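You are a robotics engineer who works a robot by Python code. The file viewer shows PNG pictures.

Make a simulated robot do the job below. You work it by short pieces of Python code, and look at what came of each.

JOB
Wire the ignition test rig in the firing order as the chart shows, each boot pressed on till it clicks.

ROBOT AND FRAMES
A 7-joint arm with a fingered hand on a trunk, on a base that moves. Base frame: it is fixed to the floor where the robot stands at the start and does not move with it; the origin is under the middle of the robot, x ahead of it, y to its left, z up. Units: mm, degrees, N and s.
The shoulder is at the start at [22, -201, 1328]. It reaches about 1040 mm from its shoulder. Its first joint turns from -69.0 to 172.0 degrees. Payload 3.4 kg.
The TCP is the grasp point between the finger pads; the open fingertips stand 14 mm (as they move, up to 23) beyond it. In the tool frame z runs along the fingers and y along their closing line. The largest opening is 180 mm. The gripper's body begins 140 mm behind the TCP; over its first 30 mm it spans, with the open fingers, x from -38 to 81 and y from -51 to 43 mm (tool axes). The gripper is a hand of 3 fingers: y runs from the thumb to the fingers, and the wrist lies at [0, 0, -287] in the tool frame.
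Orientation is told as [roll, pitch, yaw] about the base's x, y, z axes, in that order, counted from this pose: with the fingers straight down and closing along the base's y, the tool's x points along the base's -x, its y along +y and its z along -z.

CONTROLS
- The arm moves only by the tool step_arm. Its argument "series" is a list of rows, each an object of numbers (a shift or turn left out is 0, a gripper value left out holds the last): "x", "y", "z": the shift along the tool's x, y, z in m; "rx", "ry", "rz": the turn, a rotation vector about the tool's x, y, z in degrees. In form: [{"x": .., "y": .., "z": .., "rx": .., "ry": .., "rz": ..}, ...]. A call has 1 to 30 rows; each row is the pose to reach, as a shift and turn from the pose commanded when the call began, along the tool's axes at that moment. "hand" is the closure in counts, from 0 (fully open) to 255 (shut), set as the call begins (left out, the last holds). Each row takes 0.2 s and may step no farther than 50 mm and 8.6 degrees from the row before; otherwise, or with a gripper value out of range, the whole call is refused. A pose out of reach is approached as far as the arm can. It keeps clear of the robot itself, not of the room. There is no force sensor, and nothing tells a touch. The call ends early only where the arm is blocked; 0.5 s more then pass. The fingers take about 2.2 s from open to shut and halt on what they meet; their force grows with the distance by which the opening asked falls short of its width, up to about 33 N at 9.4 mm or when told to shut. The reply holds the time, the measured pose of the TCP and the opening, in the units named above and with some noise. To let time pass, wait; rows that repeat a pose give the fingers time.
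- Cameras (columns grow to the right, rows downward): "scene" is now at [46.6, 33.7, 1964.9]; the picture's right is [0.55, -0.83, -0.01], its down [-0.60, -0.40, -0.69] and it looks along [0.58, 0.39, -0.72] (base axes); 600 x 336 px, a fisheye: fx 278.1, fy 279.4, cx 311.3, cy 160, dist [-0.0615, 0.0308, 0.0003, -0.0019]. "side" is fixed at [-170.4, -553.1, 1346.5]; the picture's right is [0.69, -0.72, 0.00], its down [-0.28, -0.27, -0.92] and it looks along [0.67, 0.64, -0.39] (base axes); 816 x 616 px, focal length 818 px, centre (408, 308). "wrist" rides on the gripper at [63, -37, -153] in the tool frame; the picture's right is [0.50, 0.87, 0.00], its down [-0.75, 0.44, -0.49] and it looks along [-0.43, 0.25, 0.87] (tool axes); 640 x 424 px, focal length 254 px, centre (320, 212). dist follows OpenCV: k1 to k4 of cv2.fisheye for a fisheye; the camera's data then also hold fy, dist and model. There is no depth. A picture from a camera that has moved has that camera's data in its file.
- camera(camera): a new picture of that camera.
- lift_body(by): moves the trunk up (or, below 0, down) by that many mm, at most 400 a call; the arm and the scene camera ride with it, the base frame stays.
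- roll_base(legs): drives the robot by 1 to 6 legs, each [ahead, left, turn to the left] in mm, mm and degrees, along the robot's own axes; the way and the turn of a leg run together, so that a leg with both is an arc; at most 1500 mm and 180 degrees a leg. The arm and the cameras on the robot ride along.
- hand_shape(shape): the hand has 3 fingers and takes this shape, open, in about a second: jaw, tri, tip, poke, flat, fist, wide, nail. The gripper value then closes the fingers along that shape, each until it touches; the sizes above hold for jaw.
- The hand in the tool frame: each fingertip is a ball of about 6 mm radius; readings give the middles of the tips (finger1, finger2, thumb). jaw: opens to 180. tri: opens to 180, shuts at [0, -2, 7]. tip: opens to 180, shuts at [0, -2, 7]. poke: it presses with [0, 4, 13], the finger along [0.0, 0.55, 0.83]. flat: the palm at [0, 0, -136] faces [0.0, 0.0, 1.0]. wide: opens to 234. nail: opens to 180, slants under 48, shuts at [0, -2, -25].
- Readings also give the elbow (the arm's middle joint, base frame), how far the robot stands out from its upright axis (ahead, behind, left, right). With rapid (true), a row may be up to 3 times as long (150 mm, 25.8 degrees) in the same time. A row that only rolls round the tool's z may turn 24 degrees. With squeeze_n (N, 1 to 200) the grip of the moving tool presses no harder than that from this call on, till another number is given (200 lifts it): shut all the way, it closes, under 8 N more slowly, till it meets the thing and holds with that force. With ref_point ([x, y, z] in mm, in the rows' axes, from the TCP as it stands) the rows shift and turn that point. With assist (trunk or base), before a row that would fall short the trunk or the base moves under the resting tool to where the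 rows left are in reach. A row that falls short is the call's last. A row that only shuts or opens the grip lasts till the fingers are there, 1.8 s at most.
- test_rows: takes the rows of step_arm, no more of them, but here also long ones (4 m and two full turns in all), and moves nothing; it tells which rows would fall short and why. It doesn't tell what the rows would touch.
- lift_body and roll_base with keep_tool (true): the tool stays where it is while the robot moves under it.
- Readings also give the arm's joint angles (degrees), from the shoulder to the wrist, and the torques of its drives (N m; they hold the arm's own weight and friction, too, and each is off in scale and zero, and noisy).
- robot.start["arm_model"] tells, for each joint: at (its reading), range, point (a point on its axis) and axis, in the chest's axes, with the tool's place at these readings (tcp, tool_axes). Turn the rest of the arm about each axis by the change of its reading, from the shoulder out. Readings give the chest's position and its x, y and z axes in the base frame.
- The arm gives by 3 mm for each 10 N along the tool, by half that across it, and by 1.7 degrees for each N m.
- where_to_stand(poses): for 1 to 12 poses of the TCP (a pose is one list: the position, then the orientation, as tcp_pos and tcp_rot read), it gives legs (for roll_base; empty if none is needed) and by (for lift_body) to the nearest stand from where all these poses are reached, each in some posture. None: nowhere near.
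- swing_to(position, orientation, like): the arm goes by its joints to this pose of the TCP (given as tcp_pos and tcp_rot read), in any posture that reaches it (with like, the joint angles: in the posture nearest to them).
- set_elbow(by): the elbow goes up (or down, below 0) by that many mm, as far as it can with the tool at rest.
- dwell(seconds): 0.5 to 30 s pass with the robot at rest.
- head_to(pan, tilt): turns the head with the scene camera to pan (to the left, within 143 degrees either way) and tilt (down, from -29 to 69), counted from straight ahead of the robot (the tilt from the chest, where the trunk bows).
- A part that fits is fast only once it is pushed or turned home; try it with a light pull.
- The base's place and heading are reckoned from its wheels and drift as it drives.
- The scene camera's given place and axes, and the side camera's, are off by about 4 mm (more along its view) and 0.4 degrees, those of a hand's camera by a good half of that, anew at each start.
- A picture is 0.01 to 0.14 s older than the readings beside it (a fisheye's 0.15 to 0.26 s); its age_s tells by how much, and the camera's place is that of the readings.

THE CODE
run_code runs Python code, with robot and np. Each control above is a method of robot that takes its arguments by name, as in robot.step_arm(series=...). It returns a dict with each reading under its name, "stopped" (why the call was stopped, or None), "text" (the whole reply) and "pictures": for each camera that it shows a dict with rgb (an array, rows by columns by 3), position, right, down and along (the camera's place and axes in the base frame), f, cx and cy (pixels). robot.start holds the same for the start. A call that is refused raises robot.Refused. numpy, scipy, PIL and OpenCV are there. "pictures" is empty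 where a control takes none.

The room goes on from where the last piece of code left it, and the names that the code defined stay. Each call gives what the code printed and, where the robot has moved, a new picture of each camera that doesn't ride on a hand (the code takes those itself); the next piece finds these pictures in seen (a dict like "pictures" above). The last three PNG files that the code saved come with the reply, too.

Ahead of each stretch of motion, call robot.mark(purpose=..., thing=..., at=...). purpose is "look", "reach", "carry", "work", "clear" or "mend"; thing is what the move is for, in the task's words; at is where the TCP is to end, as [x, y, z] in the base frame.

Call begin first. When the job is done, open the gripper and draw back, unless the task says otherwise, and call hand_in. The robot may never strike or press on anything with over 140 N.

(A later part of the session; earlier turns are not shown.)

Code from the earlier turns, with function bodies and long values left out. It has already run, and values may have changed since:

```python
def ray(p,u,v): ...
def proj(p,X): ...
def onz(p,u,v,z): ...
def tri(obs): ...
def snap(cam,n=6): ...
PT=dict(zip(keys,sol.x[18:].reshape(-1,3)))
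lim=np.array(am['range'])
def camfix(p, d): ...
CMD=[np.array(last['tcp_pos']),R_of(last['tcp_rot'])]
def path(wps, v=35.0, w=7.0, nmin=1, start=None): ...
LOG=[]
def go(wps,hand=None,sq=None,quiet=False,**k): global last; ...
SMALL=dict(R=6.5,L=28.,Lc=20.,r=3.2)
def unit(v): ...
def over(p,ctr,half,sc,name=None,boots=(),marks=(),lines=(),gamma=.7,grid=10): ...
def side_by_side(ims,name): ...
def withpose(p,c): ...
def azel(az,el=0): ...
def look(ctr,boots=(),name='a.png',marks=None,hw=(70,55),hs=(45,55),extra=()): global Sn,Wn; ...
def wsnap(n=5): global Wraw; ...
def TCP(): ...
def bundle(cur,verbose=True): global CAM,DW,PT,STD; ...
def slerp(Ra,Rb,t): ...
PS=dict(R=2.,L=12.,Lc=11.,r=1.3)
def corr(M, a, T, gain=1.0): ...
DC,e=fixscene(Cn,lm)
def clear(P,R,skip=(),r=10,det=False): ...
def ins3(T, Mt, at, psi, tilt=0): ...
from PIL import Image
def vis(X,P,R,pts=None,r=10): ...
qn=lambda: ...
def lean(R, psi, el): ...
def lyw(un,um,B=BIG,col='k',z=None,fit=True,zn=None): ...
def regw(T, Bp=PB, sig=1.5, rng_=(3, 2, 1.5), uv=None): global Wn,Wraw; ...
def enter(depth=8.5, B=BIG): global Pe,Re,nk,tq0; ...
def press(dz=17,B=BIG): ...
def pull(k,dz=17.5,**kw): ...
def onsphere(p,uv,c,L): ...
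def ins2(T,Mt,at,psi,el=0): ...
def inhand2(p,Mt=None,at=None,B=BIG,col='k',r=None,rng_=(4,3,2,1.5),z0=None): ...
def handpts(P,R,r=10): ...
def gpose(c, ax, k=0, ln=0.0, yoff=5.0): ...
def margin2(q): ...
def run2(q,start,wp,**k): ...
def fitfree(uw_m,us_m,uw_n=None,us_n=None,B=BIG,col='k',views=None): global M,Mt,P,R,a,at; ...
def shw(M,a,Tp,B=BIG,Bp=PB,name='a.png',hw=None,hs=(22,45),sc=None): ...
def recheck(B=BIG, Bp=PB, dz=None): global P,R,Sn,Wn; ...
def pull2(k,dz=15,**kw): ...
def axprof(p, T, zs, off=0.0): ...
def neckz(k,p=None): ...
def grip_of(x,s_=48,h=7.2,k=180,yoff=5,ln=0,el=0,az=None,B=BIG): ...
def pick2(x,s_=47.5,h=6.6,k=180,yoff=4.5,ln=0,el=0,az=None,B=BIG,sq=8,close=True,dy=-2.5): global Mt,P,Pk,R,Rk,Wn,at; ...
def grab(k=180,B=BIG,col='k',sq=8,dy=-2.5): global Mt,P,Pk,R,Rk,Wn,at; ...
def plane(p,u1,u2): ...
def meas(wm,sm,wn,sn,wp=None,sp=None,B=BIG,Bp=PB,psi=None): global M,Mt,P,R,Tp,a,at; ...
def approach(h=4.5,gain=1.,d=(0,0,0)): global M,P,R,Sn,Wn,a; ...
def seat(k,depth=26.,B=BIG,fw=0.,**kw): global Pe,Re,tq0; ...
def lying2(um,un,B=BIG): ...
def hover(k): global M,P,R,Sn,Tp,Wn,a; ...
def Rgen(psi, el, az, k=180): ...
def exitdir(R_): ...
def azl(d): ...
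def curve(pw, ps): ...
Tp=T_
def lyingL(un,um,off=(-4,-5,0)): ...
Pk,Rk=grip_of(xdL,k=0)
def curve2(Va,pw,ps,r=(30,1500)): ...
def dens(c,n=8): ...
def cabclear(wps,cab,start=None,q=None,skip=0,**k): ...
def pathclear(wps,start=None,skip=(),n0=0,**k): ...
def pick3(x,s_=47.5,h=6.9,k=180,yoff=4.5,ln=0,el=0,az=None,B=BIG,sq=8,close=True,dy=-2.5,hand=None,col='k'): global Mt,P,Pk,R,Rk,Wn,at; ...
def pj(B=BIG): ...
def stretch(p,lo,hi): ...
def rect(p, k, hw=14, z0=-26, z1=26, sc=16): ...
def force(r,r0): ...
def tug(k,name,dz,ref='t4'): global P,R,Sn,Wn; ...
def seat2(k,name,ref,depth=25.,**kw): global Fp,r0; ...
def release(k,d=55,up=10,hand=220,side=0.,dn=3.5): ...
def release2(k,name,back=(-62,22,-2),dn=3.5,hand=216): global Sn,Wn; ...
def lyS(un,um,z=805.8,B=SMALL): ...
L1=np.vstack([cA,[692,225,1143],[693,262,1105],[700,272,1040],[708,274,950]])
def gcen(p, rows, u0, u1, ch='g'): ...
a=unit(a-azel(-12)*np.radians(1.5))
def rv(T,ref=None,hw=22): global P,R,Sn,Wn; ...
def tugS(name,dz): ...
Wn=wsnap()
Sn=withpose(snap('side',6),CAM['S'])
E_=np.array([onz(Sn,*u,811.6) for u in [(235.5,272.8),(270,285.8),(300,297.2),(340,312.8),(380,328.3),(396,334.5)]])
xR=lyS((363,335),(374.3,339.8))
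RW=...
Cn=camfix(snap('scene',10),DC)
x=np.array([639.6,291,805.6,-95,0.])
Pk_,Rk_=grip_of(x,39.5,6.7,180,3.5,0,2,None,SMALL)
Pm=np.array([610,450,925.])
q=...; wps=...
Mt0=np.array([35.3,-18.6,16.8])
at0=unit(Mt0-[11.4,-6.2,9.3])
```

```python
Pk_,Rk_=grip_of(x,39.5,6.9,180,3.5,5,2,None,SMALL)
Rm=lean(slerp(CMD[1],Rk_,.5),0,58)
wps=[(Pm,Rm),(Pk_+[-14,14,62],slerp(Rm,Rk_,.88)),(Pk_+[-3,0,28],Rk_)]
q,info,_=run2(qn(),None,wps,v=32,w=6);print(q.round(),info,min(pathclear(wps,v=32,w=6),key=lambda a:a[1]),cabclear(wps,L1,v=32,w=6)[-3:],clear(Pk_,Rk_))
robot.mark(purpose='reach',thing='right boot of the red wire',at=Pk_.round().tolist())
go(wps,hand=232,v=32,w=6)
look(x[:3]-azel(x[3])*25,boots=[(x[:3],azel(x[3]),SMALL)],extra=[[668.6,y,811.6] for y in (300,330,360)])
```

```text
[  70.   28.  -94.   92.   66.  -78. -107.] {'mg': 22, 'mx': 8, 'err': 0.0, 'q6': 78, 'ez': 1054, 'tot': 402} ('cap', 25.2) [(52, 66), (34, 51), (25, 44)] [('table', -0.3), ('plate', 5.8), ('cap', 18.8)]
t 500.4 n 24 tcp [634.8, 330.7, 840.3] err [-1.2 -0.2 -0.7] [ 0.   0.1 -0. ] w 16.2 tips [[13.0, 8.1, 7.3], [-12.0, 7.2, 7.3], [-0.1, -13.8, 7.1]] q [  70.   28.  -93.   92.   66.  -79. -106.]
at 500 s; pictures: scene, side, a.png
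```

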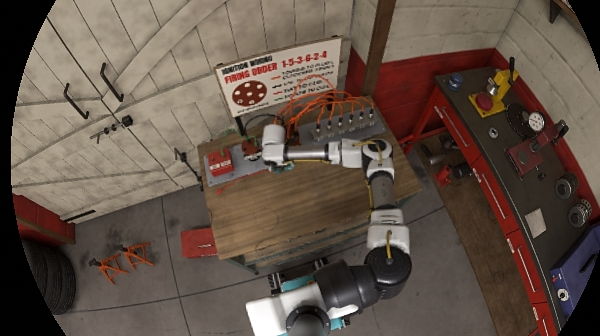

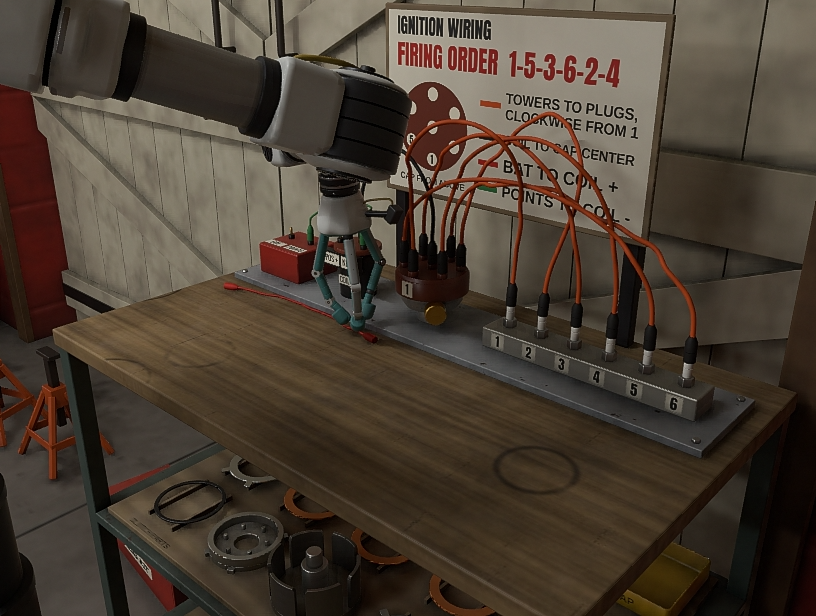

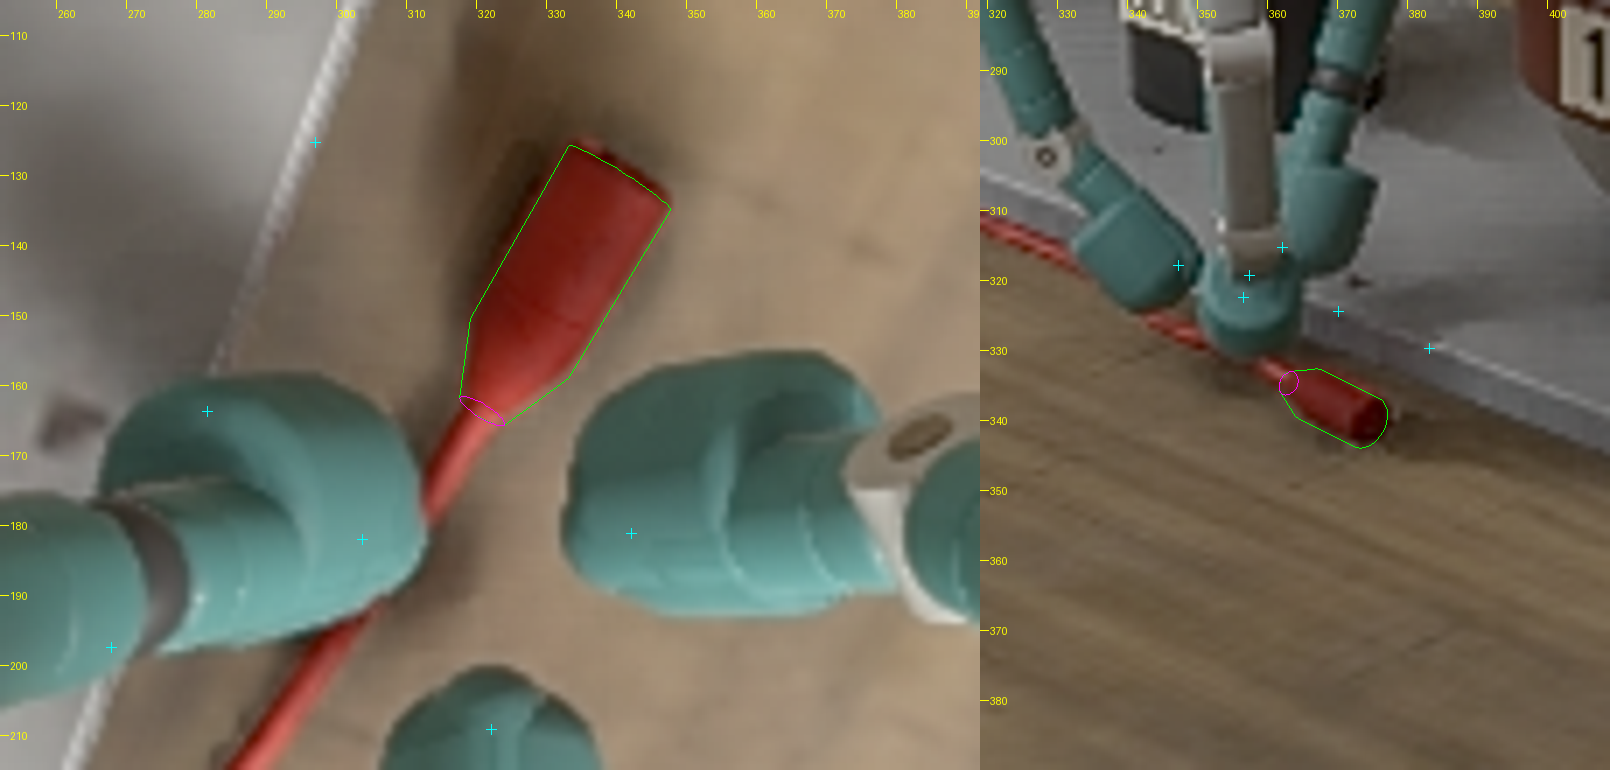

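```python
x=lyw((321,163.7),(340.7,129.5),B=SMALL,col='r',z=805.6)
print(onz(Wn,313.5,175,805.3),onz(Wn,302,194,804.5),onz(Wn,288,213,803.5))
Pk_,Rk_=grip_of(x,39.5,6.9,180,3.5,5,2,-96.5,SMALL)
robot.mark(purpose='reach',thing='right boot of the red wire',at=Pk_.round().tolist())
pick3(x,s_=39.5,h=6.9,k=180,yoff=3.5,ln=5,el=2,az=-96.5,B=SMALL,dy=-1.,col='r',close=False)
look(x[:3]-azel(x[3])*25,boots=[(x[:3],azel(x[3]),SMALL)])
```

```text
neck [642.  318.8 805.6] mouth [639.8 290.4 805.6] len 28.6 az -94.4
edges [89] res 0.3 [639.9 290.1 805.4 -94.3   0.7]
[643.5 329.5 805.3] [645.2 348.3 804.5] [649.1 369.8 803.5]
E [-1.3 -2.2 -0.5]
t 501.7 n 4 tcp [641.0, 333.9, 814.7] err [0.4 1.5 2.1] [ 0.3  0.2 -0.2] w 16.8 tips [[12.9, 6.9, 7.2], [-11.0, 7.3, 7.5], [-0.1, -13.8, 7.1]] q [  69.   26.  -94.   88.   65.  -76. -106.]
[20.48, -1.22, 6.83, 0.1, -0.8, 0.0, -0.11]
at 502 s; pictures: scene, side, a.png
```

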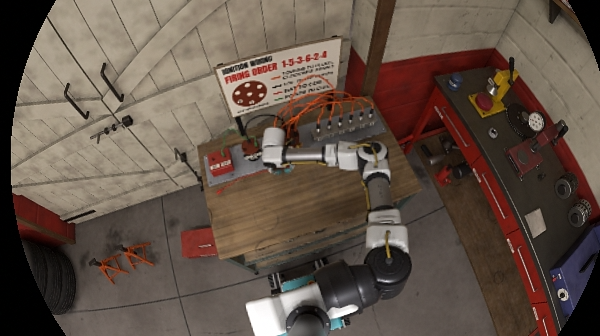

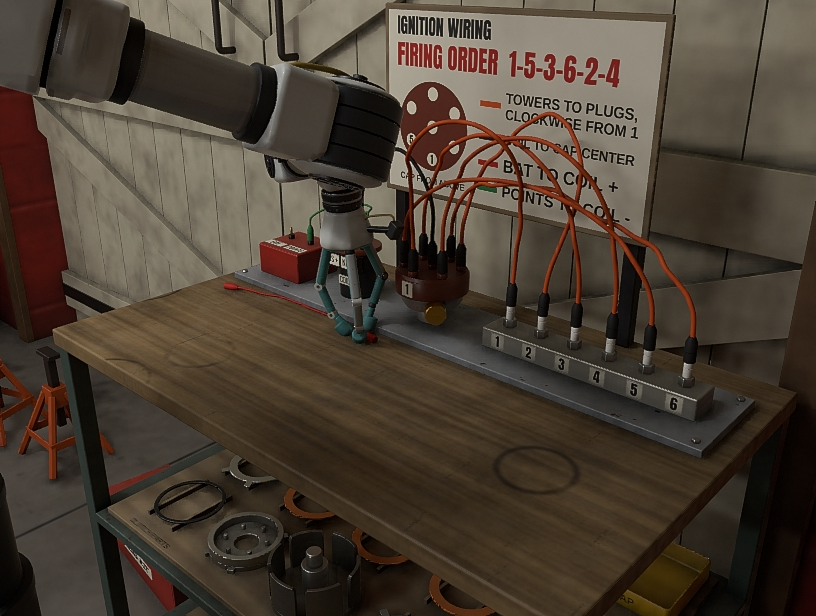

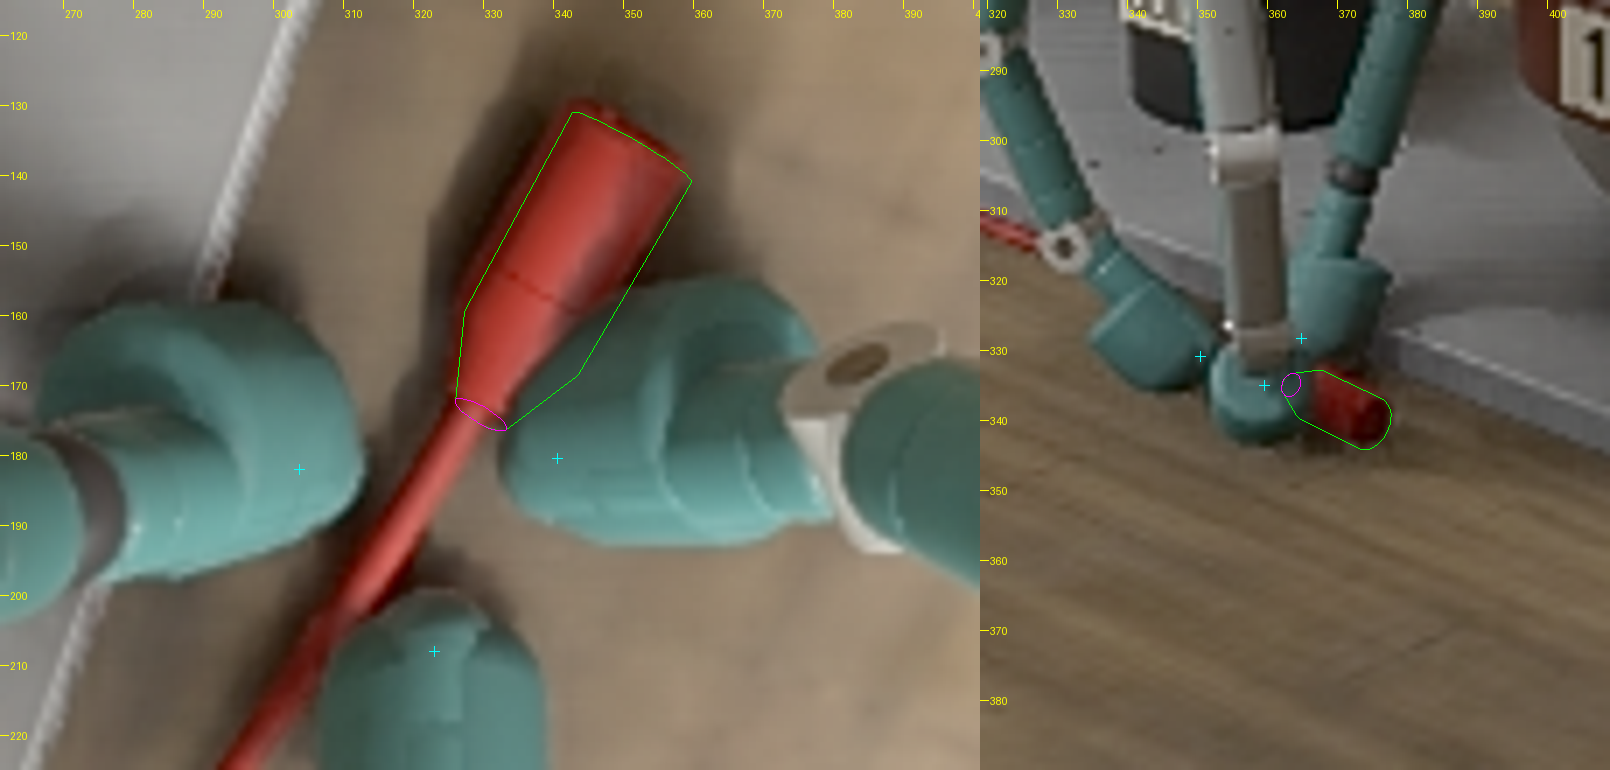

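```python
grab(180,SMALL,col='r',sq=8,dy=-1.)
```

```text
t 504.1 n 9 tcp [641.1, 333.6, 815.1] err [-0.4  1.3  2.4] [ 0.3  0.2 -0.2] w 0.0 tips [[5.8, 3.8, 8.1], [-3.6, 3.6, 8.6], [0.2, -7.5, 8.1]] q [  69.   26.  -94.   88.   65.  -76. -106.]
edges [9] res 0.35 in hand: mouth [41.2 -1.9  6.7] axis [100.    0.3  -2.7] at grip [ 0.  -2.   7.8]
[ 0.2 -2.   2.9] [19.11, -1.86, 5.59, -0.84, -0.65, 0.16, -0.08]
at 504 s; pictures: scene, side, a.png
```

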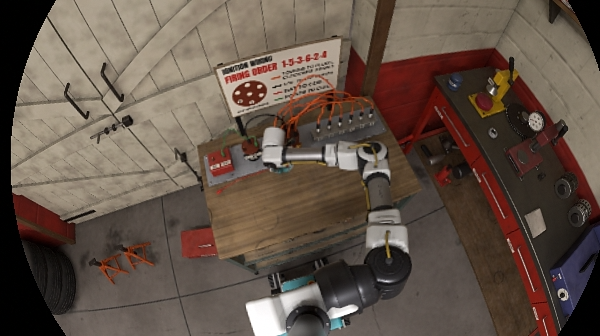

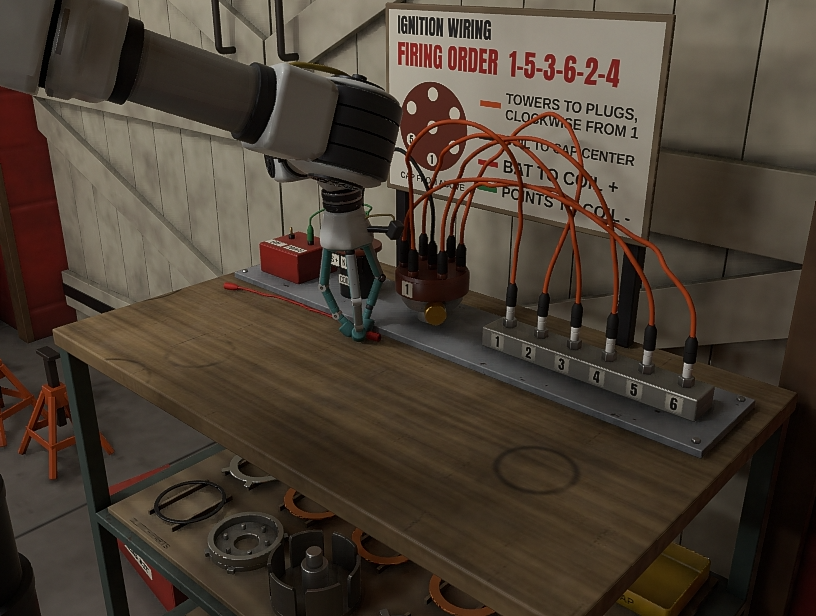

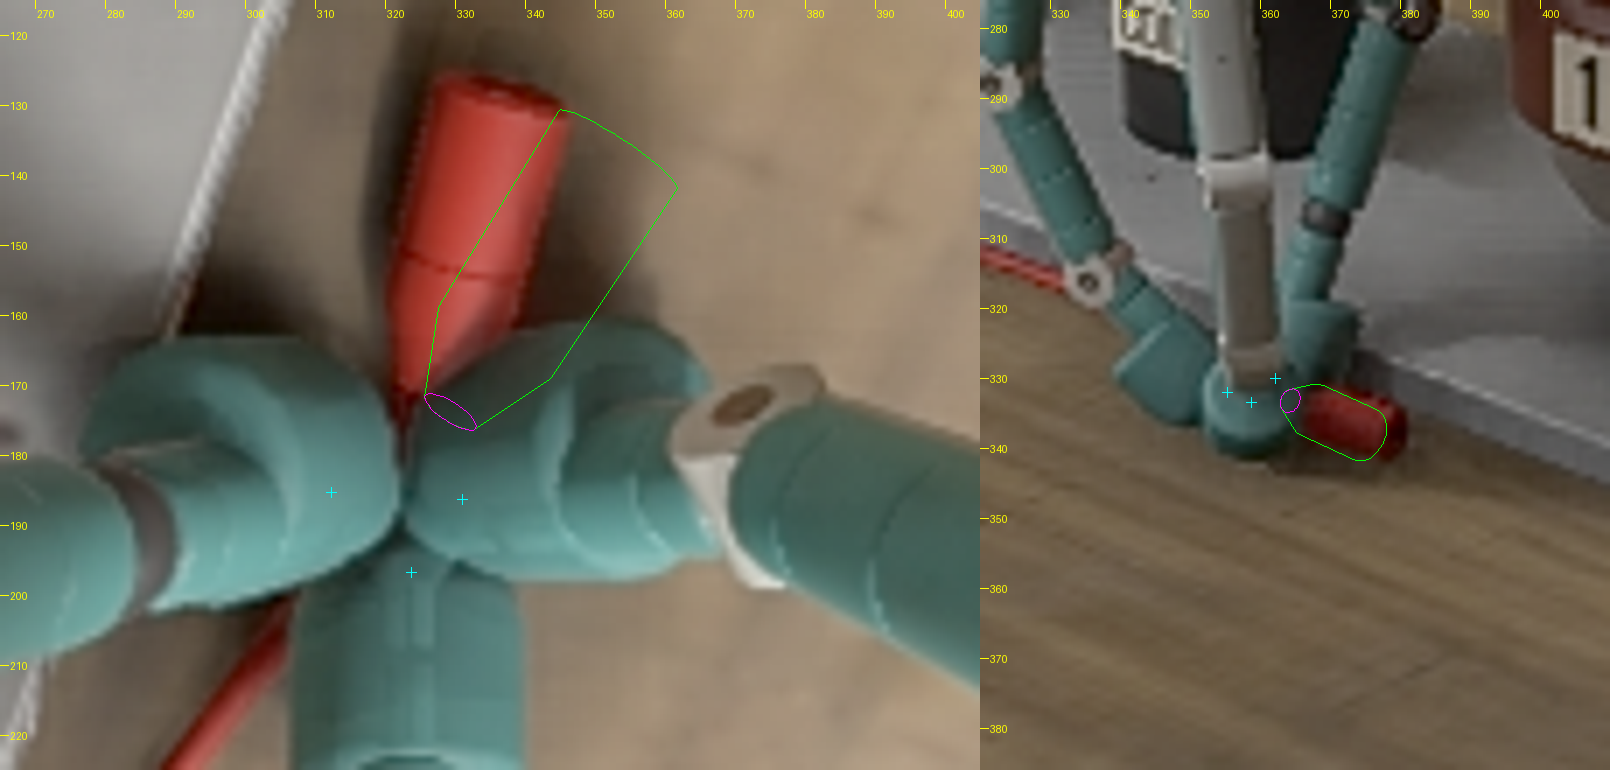

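```python
robot.mark(purpose='carry',thing='red wire to coil POS',at=(PT['pos']+[-6,0,55]).round().tolist())
go([(Pk+[-3,0,22],Rk)],v=10)
Wn=wsnap();Sn=withpose(snap('side',6),CAM['S']);P,R=TCP()
Mt=np.array([37,-14,13.]);at=unit(Mt-[11.6,-4,9.6])
side_by_side([over(Wn,P+R@Mt*.4,(45,55),8,boots=[(P+R@Mt,R@at,SMALL)]),over(Sn,P+R@Mt*.4,(30,32),14,boots=[(P+R@Mt,R@at,SMALL)],gamma=.55)],'a.png')
```

```text
t 505.5 n 4 tcp [638.9, 333.1, 833.1] err [ 0.4  0.8 -1.6] [ 0.2  0.2 -0. ] w 0.0 tips [[5.8, 3.8, 8.1], [-3.6, 3.6, 8.6], [0.2, -7.5, 8.1]] q [  70.   27.  -94.   91.   66.  -78. -105.]
at 505 s; pictures: scene, side, a.png
```

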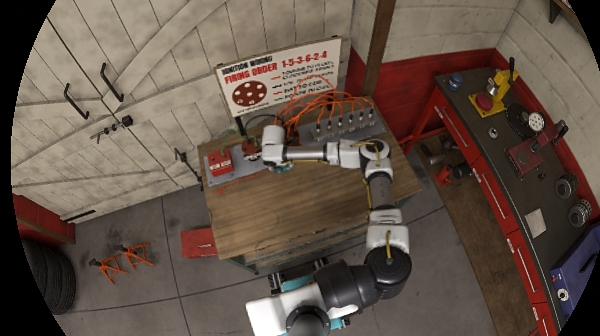

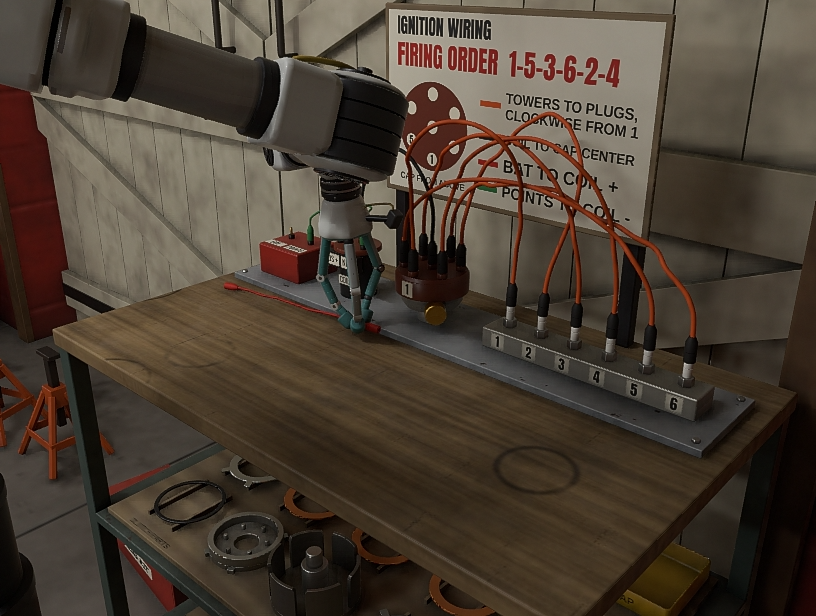

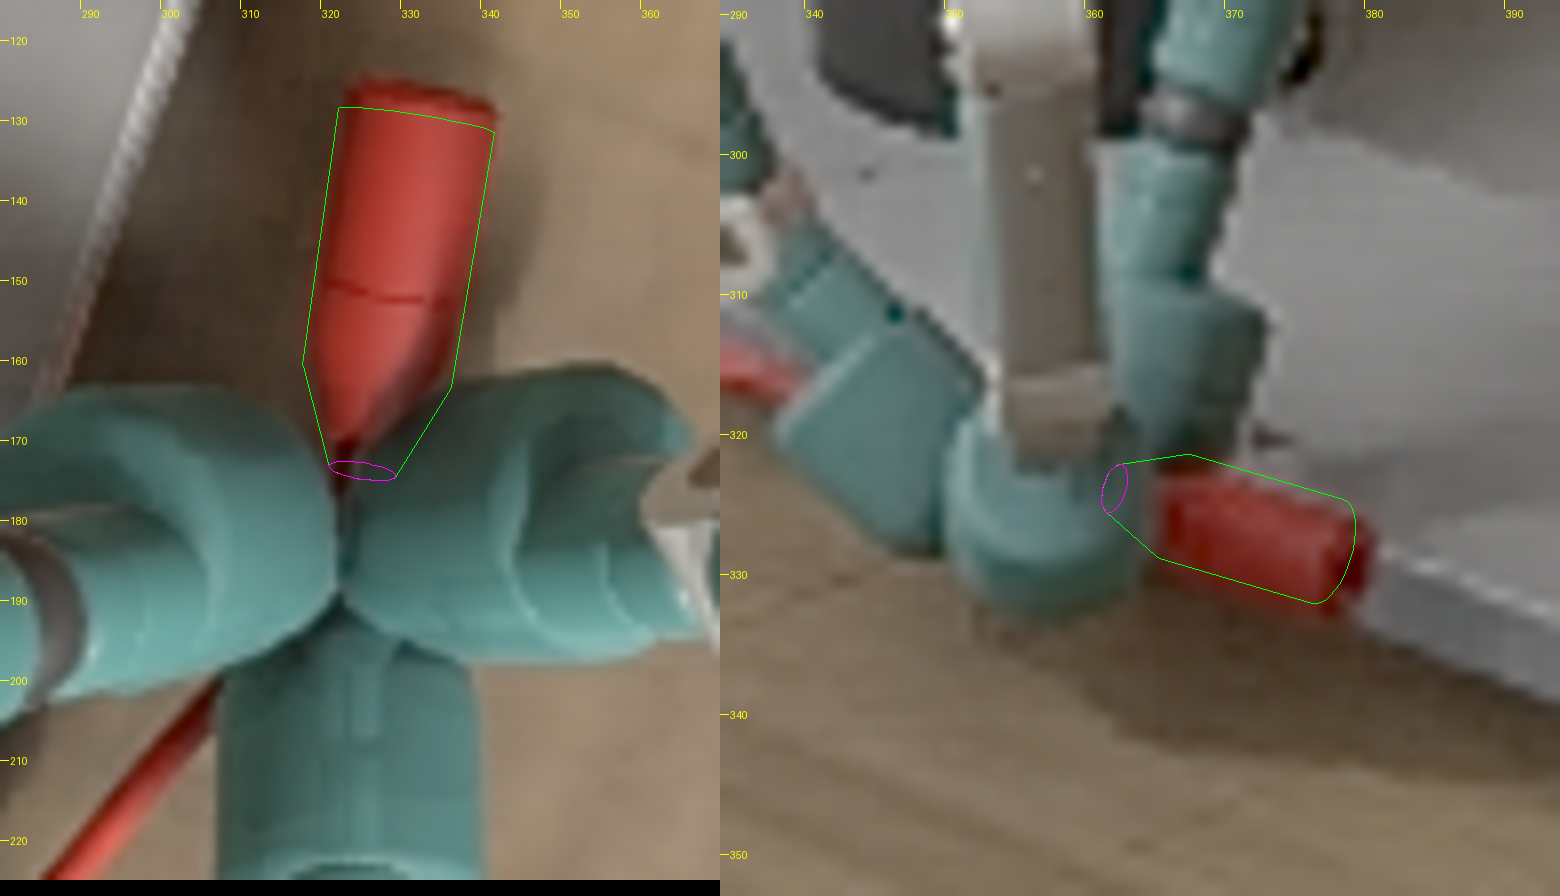

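```python
M,e=tri([(Wn,332.6,127.3),(Sn,378.7,329.2)]);Mt=R.T@(M-P);print(Mt,e)
o,dd=ray(Wn,324,170.3)
for s in np.arange(150,185,1.):
    N_=o+dd*s;L=np.linalg.norm(N_-M)
    if L<30: print(s,R.T@(N_-P),L.round(1),proj(Sn,N_))
print([ (l['t'],l['fingertips']) for l in LOG if l.get('gripper_width',9)<1 ][::6])
over(Sn,[362,324],(22,16),32,'a.png',gamma=.55,grid=5)
```

```text
[ 38.6 -14.7  14.1] [array([-0.2, -0.5]), array([-0.2, -0. ])]
152.0 [18.  -9.1 -6.8] 29.9 [366.4 314.7]
153.0 [17.7 -8.9 -5.9] 29.5 [366.2 315.2]
154.0 [17.4 -8.7 -5. ] 29.2 [366.1 315.7]
155.0 [17.1 -8.5 -4. ] 28.8 [365.9 316.3]
156.0 [16.8 -8.3 -3.1] 28.5 [365.8 316.8]
157.0 [16.5 -8.1 -2.1] 28.2 [365.6 317.3]
158.0 [16.3 -8.  -1.2] 28.0 [365.5 317.8]
159.0 [16.  -7.8 -0.3] 27.7 [365.4 318.3]
160.0 [15.7 -7.6  0.7] 27.6 [365.2 318.9]
161.0 [15.4 -7.4  1.6] 27.4 [365.1 319.4]
162.0 [15.1 -7.2  2.5] 27.3 [364.9 319.9]
163.0 [14.8 -7.   3.5] 27.2 [364.8 320.4]
164.0 [14.5 -6.8  4.4] 27.2 [364.6 321. ]
165.0 [14.2 -6.6  5.4] 27.2 [364.5 321.5]
166.0 [13.9 -6.5  6.3] 27.2 [364.3 322. ]
167.0 [13.6 -6.3  7.2] 27.3 [364.2 322.5]
168.0 [13.3 -6.1  8.2] 27.4 [364. 323.]
169.0 [13.  -5.9  9.1] 27.5 [363.9 323.6]
170.0 [12.7 -5.7 10. ] 27.7 [363.8 324.1]
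171.0 [12.4 -5.5 11. ] 27.9 [363.6 324.6]
172.0 [12.1 -5.3 11.9] 28.2 [363.5 325.1]
173.0 [11.8 -5.1 12.9] 28.5 [363.3 325.6]
174.0 [11.5 -4.9 13.8] 28.8 [363.2 326.1]
175.0 [11.2 -4.8 14.7] 29.1 [363.  326.7]
176.0 [11.  -4.6 15.7] 29.5 [362.9 327.2]
177.0 [10.7 -4.4 16.6] 29.9 [362.7 327.7]
[(49.5, [[6.2, 5.2, 6.4], [-0.7, 6.0, 6.0], [-0.7, -9.1, 8.9]]), (253.0, [[6.3, 6.0, 7.5], [-6.0, 5.1, 8.7], [0.3, -7.2, 7.7]]), (462.6, [[6.3, 4.0, 8.3], [-3.9, 6.0, 6.6], [0.1, -5.0, 8.7]]), (469.5, [[5.0, 5.2, 8.3], [-5.0, 8.2, 7.4], [-0.1, -2.8, 7.8]]), (490.0, [[5.6, 3.9, 7.5], [-6.8, 4.7, 7.2], [-0.4, -6.3, 8.4]])]
at 505 s; pictures: a.png
```

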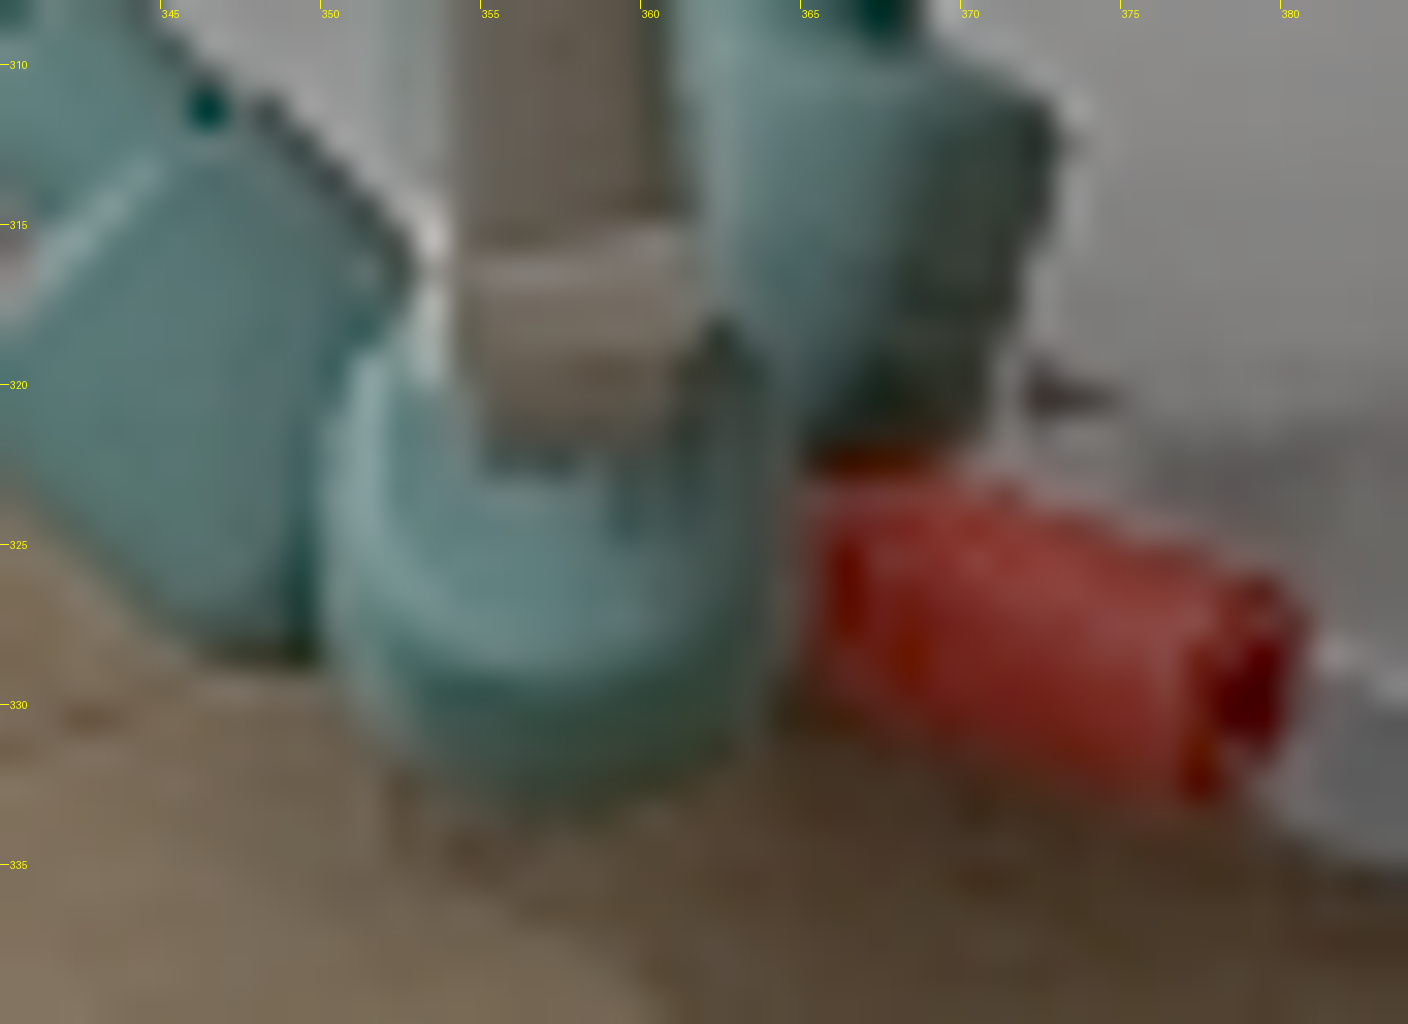

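```python
at=unit(Mt-np.array([12.3,-5.4,11.2]));print(at,lim)
Pi,Ri=ins3(PT['pos']+[0,0,16],Mt,at,-8,0)
w2=[((545,303,858),slerp(CMD[1],Ri,.12)),((575,400,930),lean(slerp(CMD[1],Ri,.55),0,48)),(Pi+[-45,-8,12],slerp(CMD[1],Ri,.92)),(Pi,Ri)]
q2,info,pts_=run2(qn(),None,w2,v=25,w=5.5);print(q2.round(),info,min(pathclear(w2,v=25,w=5.5,skip=('pos',)),key=lambda a:a[1]),Ri[:,2],Ri[:,1])
Pb=Pi+[-66,0,-25]
for nk,az in [((615,595),70),((615,595),90),((615,595),110),((625,615),110),((625,615),130),((600,580),140)]:
    xx=np.r_[np.array([*nk,805.6])+azel(az)*28,az,0];Pq,Rq=grip_of(xx,39.5,6.7,180,3.5,0,2,None,SMALL)
    Rm=lean(slerp(Ri,Rq,.5),0,55);w3=[((600,520,920),Rm),(Pq+[0,0,30],Rq),(Pq,Rq)]
    q3,info,_=run2(q2,(Pb,Ri),w3,v=30,w=6)
    Pj,Rj=ins3(PT['bat']+[0,0,16],Mt,at,0,0)
    w4=[(Pq+[0,0,34],Rq),((640,610,920),lean(slerp(Rq,Rj,.5),5,50)),(Pj+[-36,0,14],slerp(Rq,Rj,.9)),(Pj,Rj)]
    q4,info4,_=run2(q3,(Pq,Rq),w4,v=25,w=5.5)
    print(nk,az,q3.round(),info,clear(Pq,Rq)[:2],q4.round(),info4)
```

```text
[ 0.9 -0.3  0.1] [[ -66.  170.]
 [ -23.  147.]
 [-147.  147.]
 [   2.  144.]
 [-164.  164.]
 [-115.  115.]
 [-172.  172.]]
[ 43.  10. -86.  80. -42. -80.  31.] {'mg': 17, 'mx': 8, 'err': 0.0, 'q6': 73, 'ez': 1047, 'tot': 459} ('table', 23.3) [ 1.  -0.1 -0.1] [0.1 0.9 0.3]
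(615, 595) 70 [ 41. -23. -36.  52.   9. -96.  63.] {'mg': 0, 'mx': 8, 'err': 10.4, 'q6': 86, 'ez': 995, 'tot': 324} [('table', 0.2), ('plate', 29.5)] [ 48.  -9. -97.  53. -37. -70.  42.] {'mg': 0, 'mx': 5, 'err': 5.1, 'q6': 70, 'ez': 1026, 'tot': 291}
(615, 595) 90 [ 44. -22. -40.  51.  15. -95.  45.] {'mg': 1, 'mx': 9, 'err': 0.0, 'q6': 86, 'ez': 1000, 'tot': 314} [('table', 0.2), ('plate', 31.6)] [ 47.  -9. -95.  52. -39. -70.  41.] {'mg': 1, 'mx': 6, 'err': 0.0, 'q6': 70, 'ez': 1028, 'tot': 287}
(615, 595) 110 [ 47. -20. -45.  49.  22. -94.  27.] {'mg': 3, 'mx': 11, 'err': 0.0, 'q6': 86, 'ez': 1006, 'tot': 311} [('table', 0.2), ('plate', 21.4)] [ 47.  -9. -95.  52. -39. -70.  41.] {'mg': 3, 'mx': 7, 'err': 0.0, 'q6': 70, 'ez': 1034, 'tot': 287}
(625, 615) 110 [ 52. -23. -46.  39.  25. -89.  27.] {'mg': 0, 'mx': 14, 'err': 10.5, 'q6': 86, 'ez': 1006, 'tot': 335} [('table', 0.2), ('plate', 13.3)] [ 48.  -9. -95.  52. -39. -70.  41.] {'mg': 0, 'mx': 9, 'err': 3.6, 'q6': 70, 'ez': 1034, 'tot': 305}
(625, 615) 130 [ 55. -23. -52.  35.  32. -87.   8.] {'mg': 0, 'mx': 16, 'err': 11.3, 'q6': 86, 'ez': 1012, 'tot': 348} [('table', 0.2), ('box', 2.7)] [ 47.  -9. -95.  52. -39. -69.  41.] {'mg': 0, 'mx': 11, 'err': 0.8, 'q6': 69, 'ez': 1039, 'tot': 322}
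(600, 580) 140 [ 47. -15. -53.  55.  31. -96.   2.] {'mg': 8, 'mx': 11, 'err': 0.0, 'q6': 86, 'ez': 1014, 'tot': 306} [('table', 0.2), ('box', 21.9)] [ 47.  -9. -94.  52. -40. -69.  40.] {'mg': 8, 'mx': 8, 'err': 0.0, 'q6': 69, 'ez': 1043, 'tot': 290}
at 505 s; pictures: none, as the robot has not moved
```

```python
w2=[((533,290,856),slerp(CMD[1],Ri,.12)),((568,395,930),lean(slerp(CMD[1],Ri,.55),0,48)),(Pi+[-45,-8,14],slerp(CMD[1],Ri,.92)),(Pi,Ri)]
q2,info,pts_=run2(qn(),None,w2,v=22,w=5.5);print(q2.round(),info,min(pathclear(w2,v=22,w=5.5,skip=('pos',)),key=lambda a:a[1]),pathclear(w2,v=22,w=5.5,skip=('pos',))[-6:])
print([np.round(p+r@Mt).tolist() for p,r in path(w2,v=22,w=5.5)])
robot.mark(purpose='carry',thing='red wire to coil POS',at=Pi.round().tolist())
go(w2,v=22,w=5.5)
hover('pos');shw(M,a,Tp,SMALL,PS);pj(SMALL)
```

```text
[ 43.  10. -86.  80. -42. -80.  31.] {'mg': 16, 'mx': 7, 'err': 0.0, 'q6': 73, 'ez': 1048, 'tot': 467} ('table', 22.4) [('coil', 86.8), ('neg', 82.7), ('neg', 75.0), ('ht', 64.4), ('ht', 46.6), ('ht', 38.4)]
[[640.0, 287.0, 824.0], [620.0, 278.0, 825.0], [599.0, 270.0, 827.0], [579.0, 262.0, 829.0], [558.0, 255.0, 832.0], [540.0, 250.0, 838.0], [538.0, 253.0, 844.0], [537.0, 261.0, 851.0], [538.0, 271.0, 858.0], [538.0, 283.0, 865.0], [540.0, 297.0, 871.0], [542.0, 311.0, 877.0], [544.0, 325.0, 884.0], [547.0, 338.0, 889.0], [551.0, 351.0, 895.0], [556.0, 363.0, 900.0], [561.0, 373.0, 905.0], [569.0, 383.0, 910.0], [579.0, 394.0, 917.0], [590.0, 404.0, 923.0], [602.0, 414.0, 930.0], [616.0, 424.0, 937.0], [631.0, 433.0, 943.0], [647.0, 442.0, 948.0], [665.0, 451.0, 952.0], [684.0, 459.0, 955.0], [705.0, 466.0, 952.0], [726.0, 470.0, 945.0], [737.0, 472.0, 941.0]]
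t 512.1 n 29 tcp [727.5, 473.4, 982.5] err [ 0.2 -1.1 -0.9] [ 0.2 -0.2  0.3] w 0.0 tips [[6.2, 2.6, 8.2], [-3.1, 4.2, 7.9], [0.2, -7.5, 8.1]] q [ 44.  10. -87.  79. -42. -80.  32.]
[332.4 126.8] [341.  221.4] [324.1 170.3] [340.5 205.7] [339.1  99.2] [340.3 230.3]
at 512 s; pictures: scene, side, a.png
```

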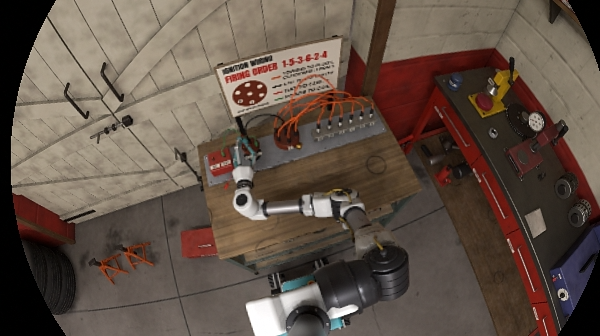

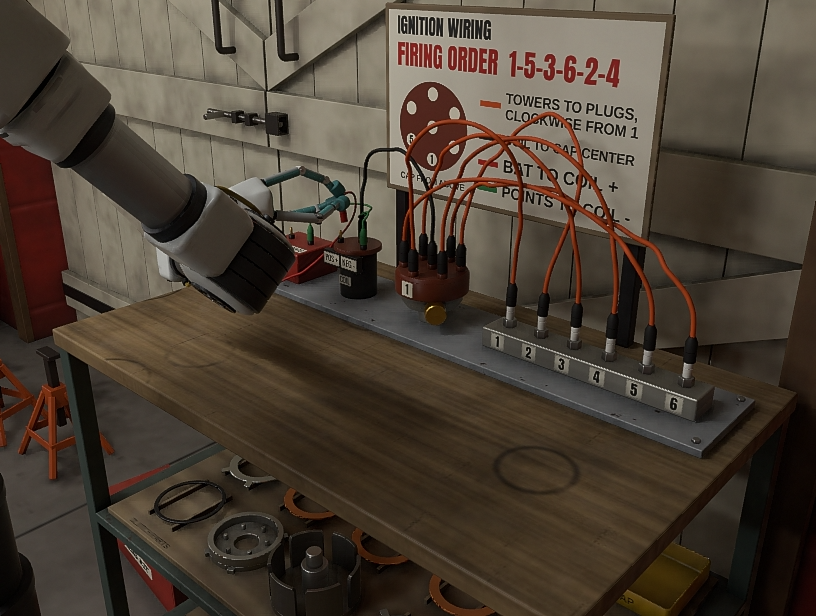

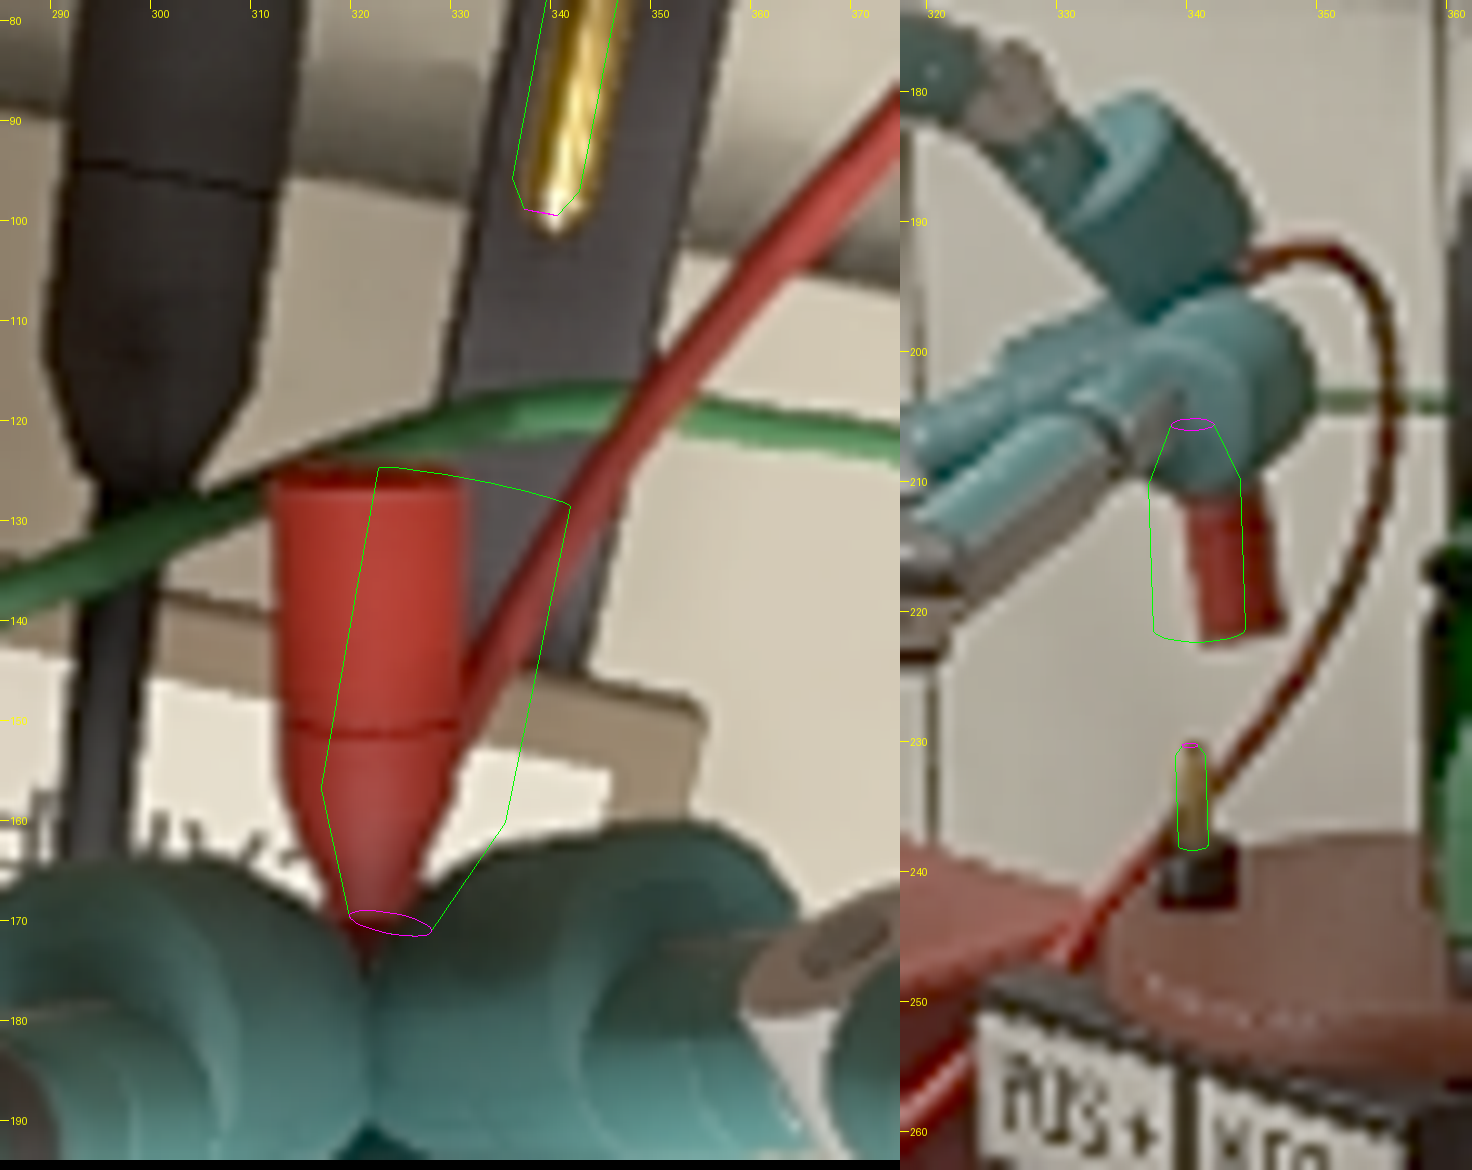

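```python
print(gcen(Sn,range(212,223),336,349,'r'))
meas((321.8,125.4),(344.3,221.6),(322.4,169.5),(341.9,205.5),(340.4,100.8),(340.4,230.2),SMALL,PS)
Pp,Rp=corr(M,a,Tp+[0,0,4.5],1.);print(Pp,Rp[:,2],Rp[:,1],clear(Pp-[0,0,22],Rp,skip=('pos',)))
```

```text
[343.58, 343.52, 343.45, 343.66, 343.61, 343.88, 344.02, 344.19, 344.47, 343.95, 342.98]
mouth-post [ 2.3 -8.4 16.3] post [737.7 473.1 925.2] res [array([0. , 0.1]), array([0., 0.])] [array([-0.1, -0.7]), array([-0.1, -0.2])] 
lean along/left [  0.4 -11.2] tool mouth [ 35.7 -20.6  16.3] neck [11.7 -6.3 13.4]
[724.4 474.6 972.5] [ 1.  -0.1 -0.1] [0.1 0.8 0.5] [('coil', 22.8), ('ht', 24.9), ('neg', 33.3)]
at 512 s; pictures: a.png
```

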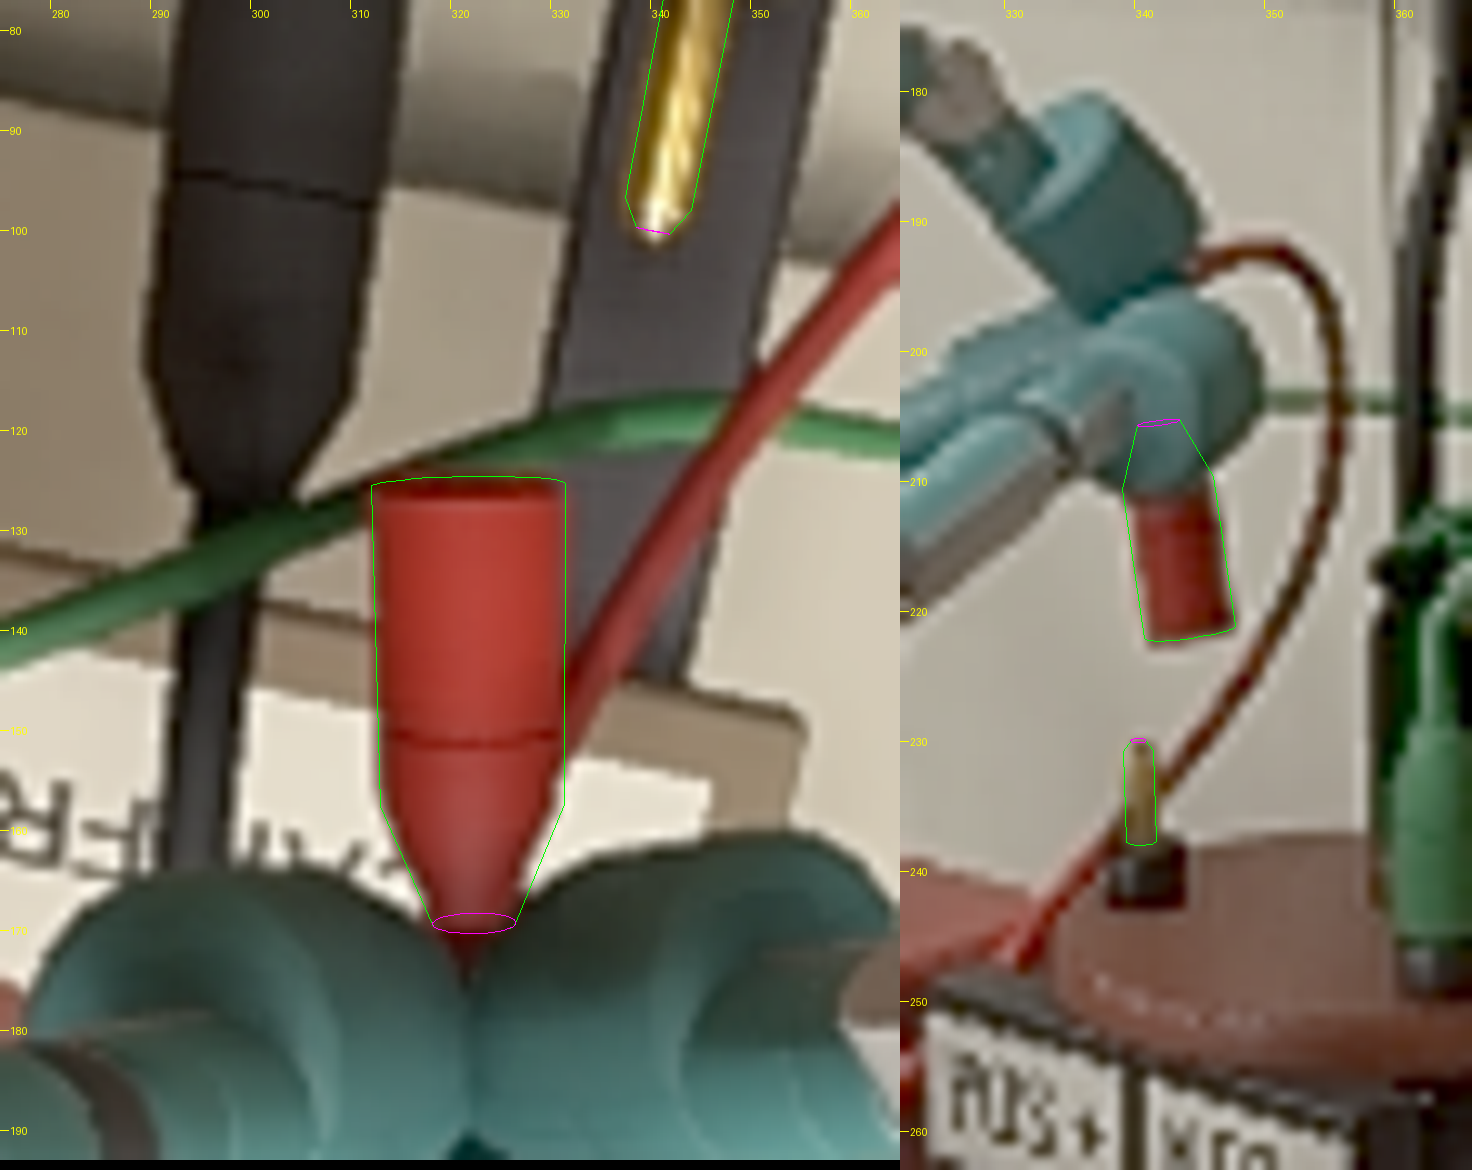

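```python
robot.mark(purpose='carry',thing='red wire to coil POS',at=Pp.round().tolist())
approach(h=4.5);shw(M,a,Tp,SMALL,PS);pj(SMALL);print(gcen(Sn,range(219,231),333,346,'r'))
```

```text
t 513.6 n 4 tcp [726.0, 475.1, 971.7] err [ 1.6  0.5 -0.8] [0.2 0.2 0. ] w 0.0 tips [[6.2, 2.6, 8.2], [-3.1, 4.2, 7.9], [0.2, -7.5, 8.1]] q [ 41.  10. -85.  79. -43. -77.  42.]
[321.8 125.5] [339.4 227.7] [322.4 169.3] [339.  212.1] [321.2 118. ] [340.3 230. ]
[340.71, 340.39, 340.31, 340.45, 340.46, 340.51, 340.5, 340.54, 340.46, 339.59, 339.39, 340.23]
at 514 s; pictures: scene, side, a.png
```

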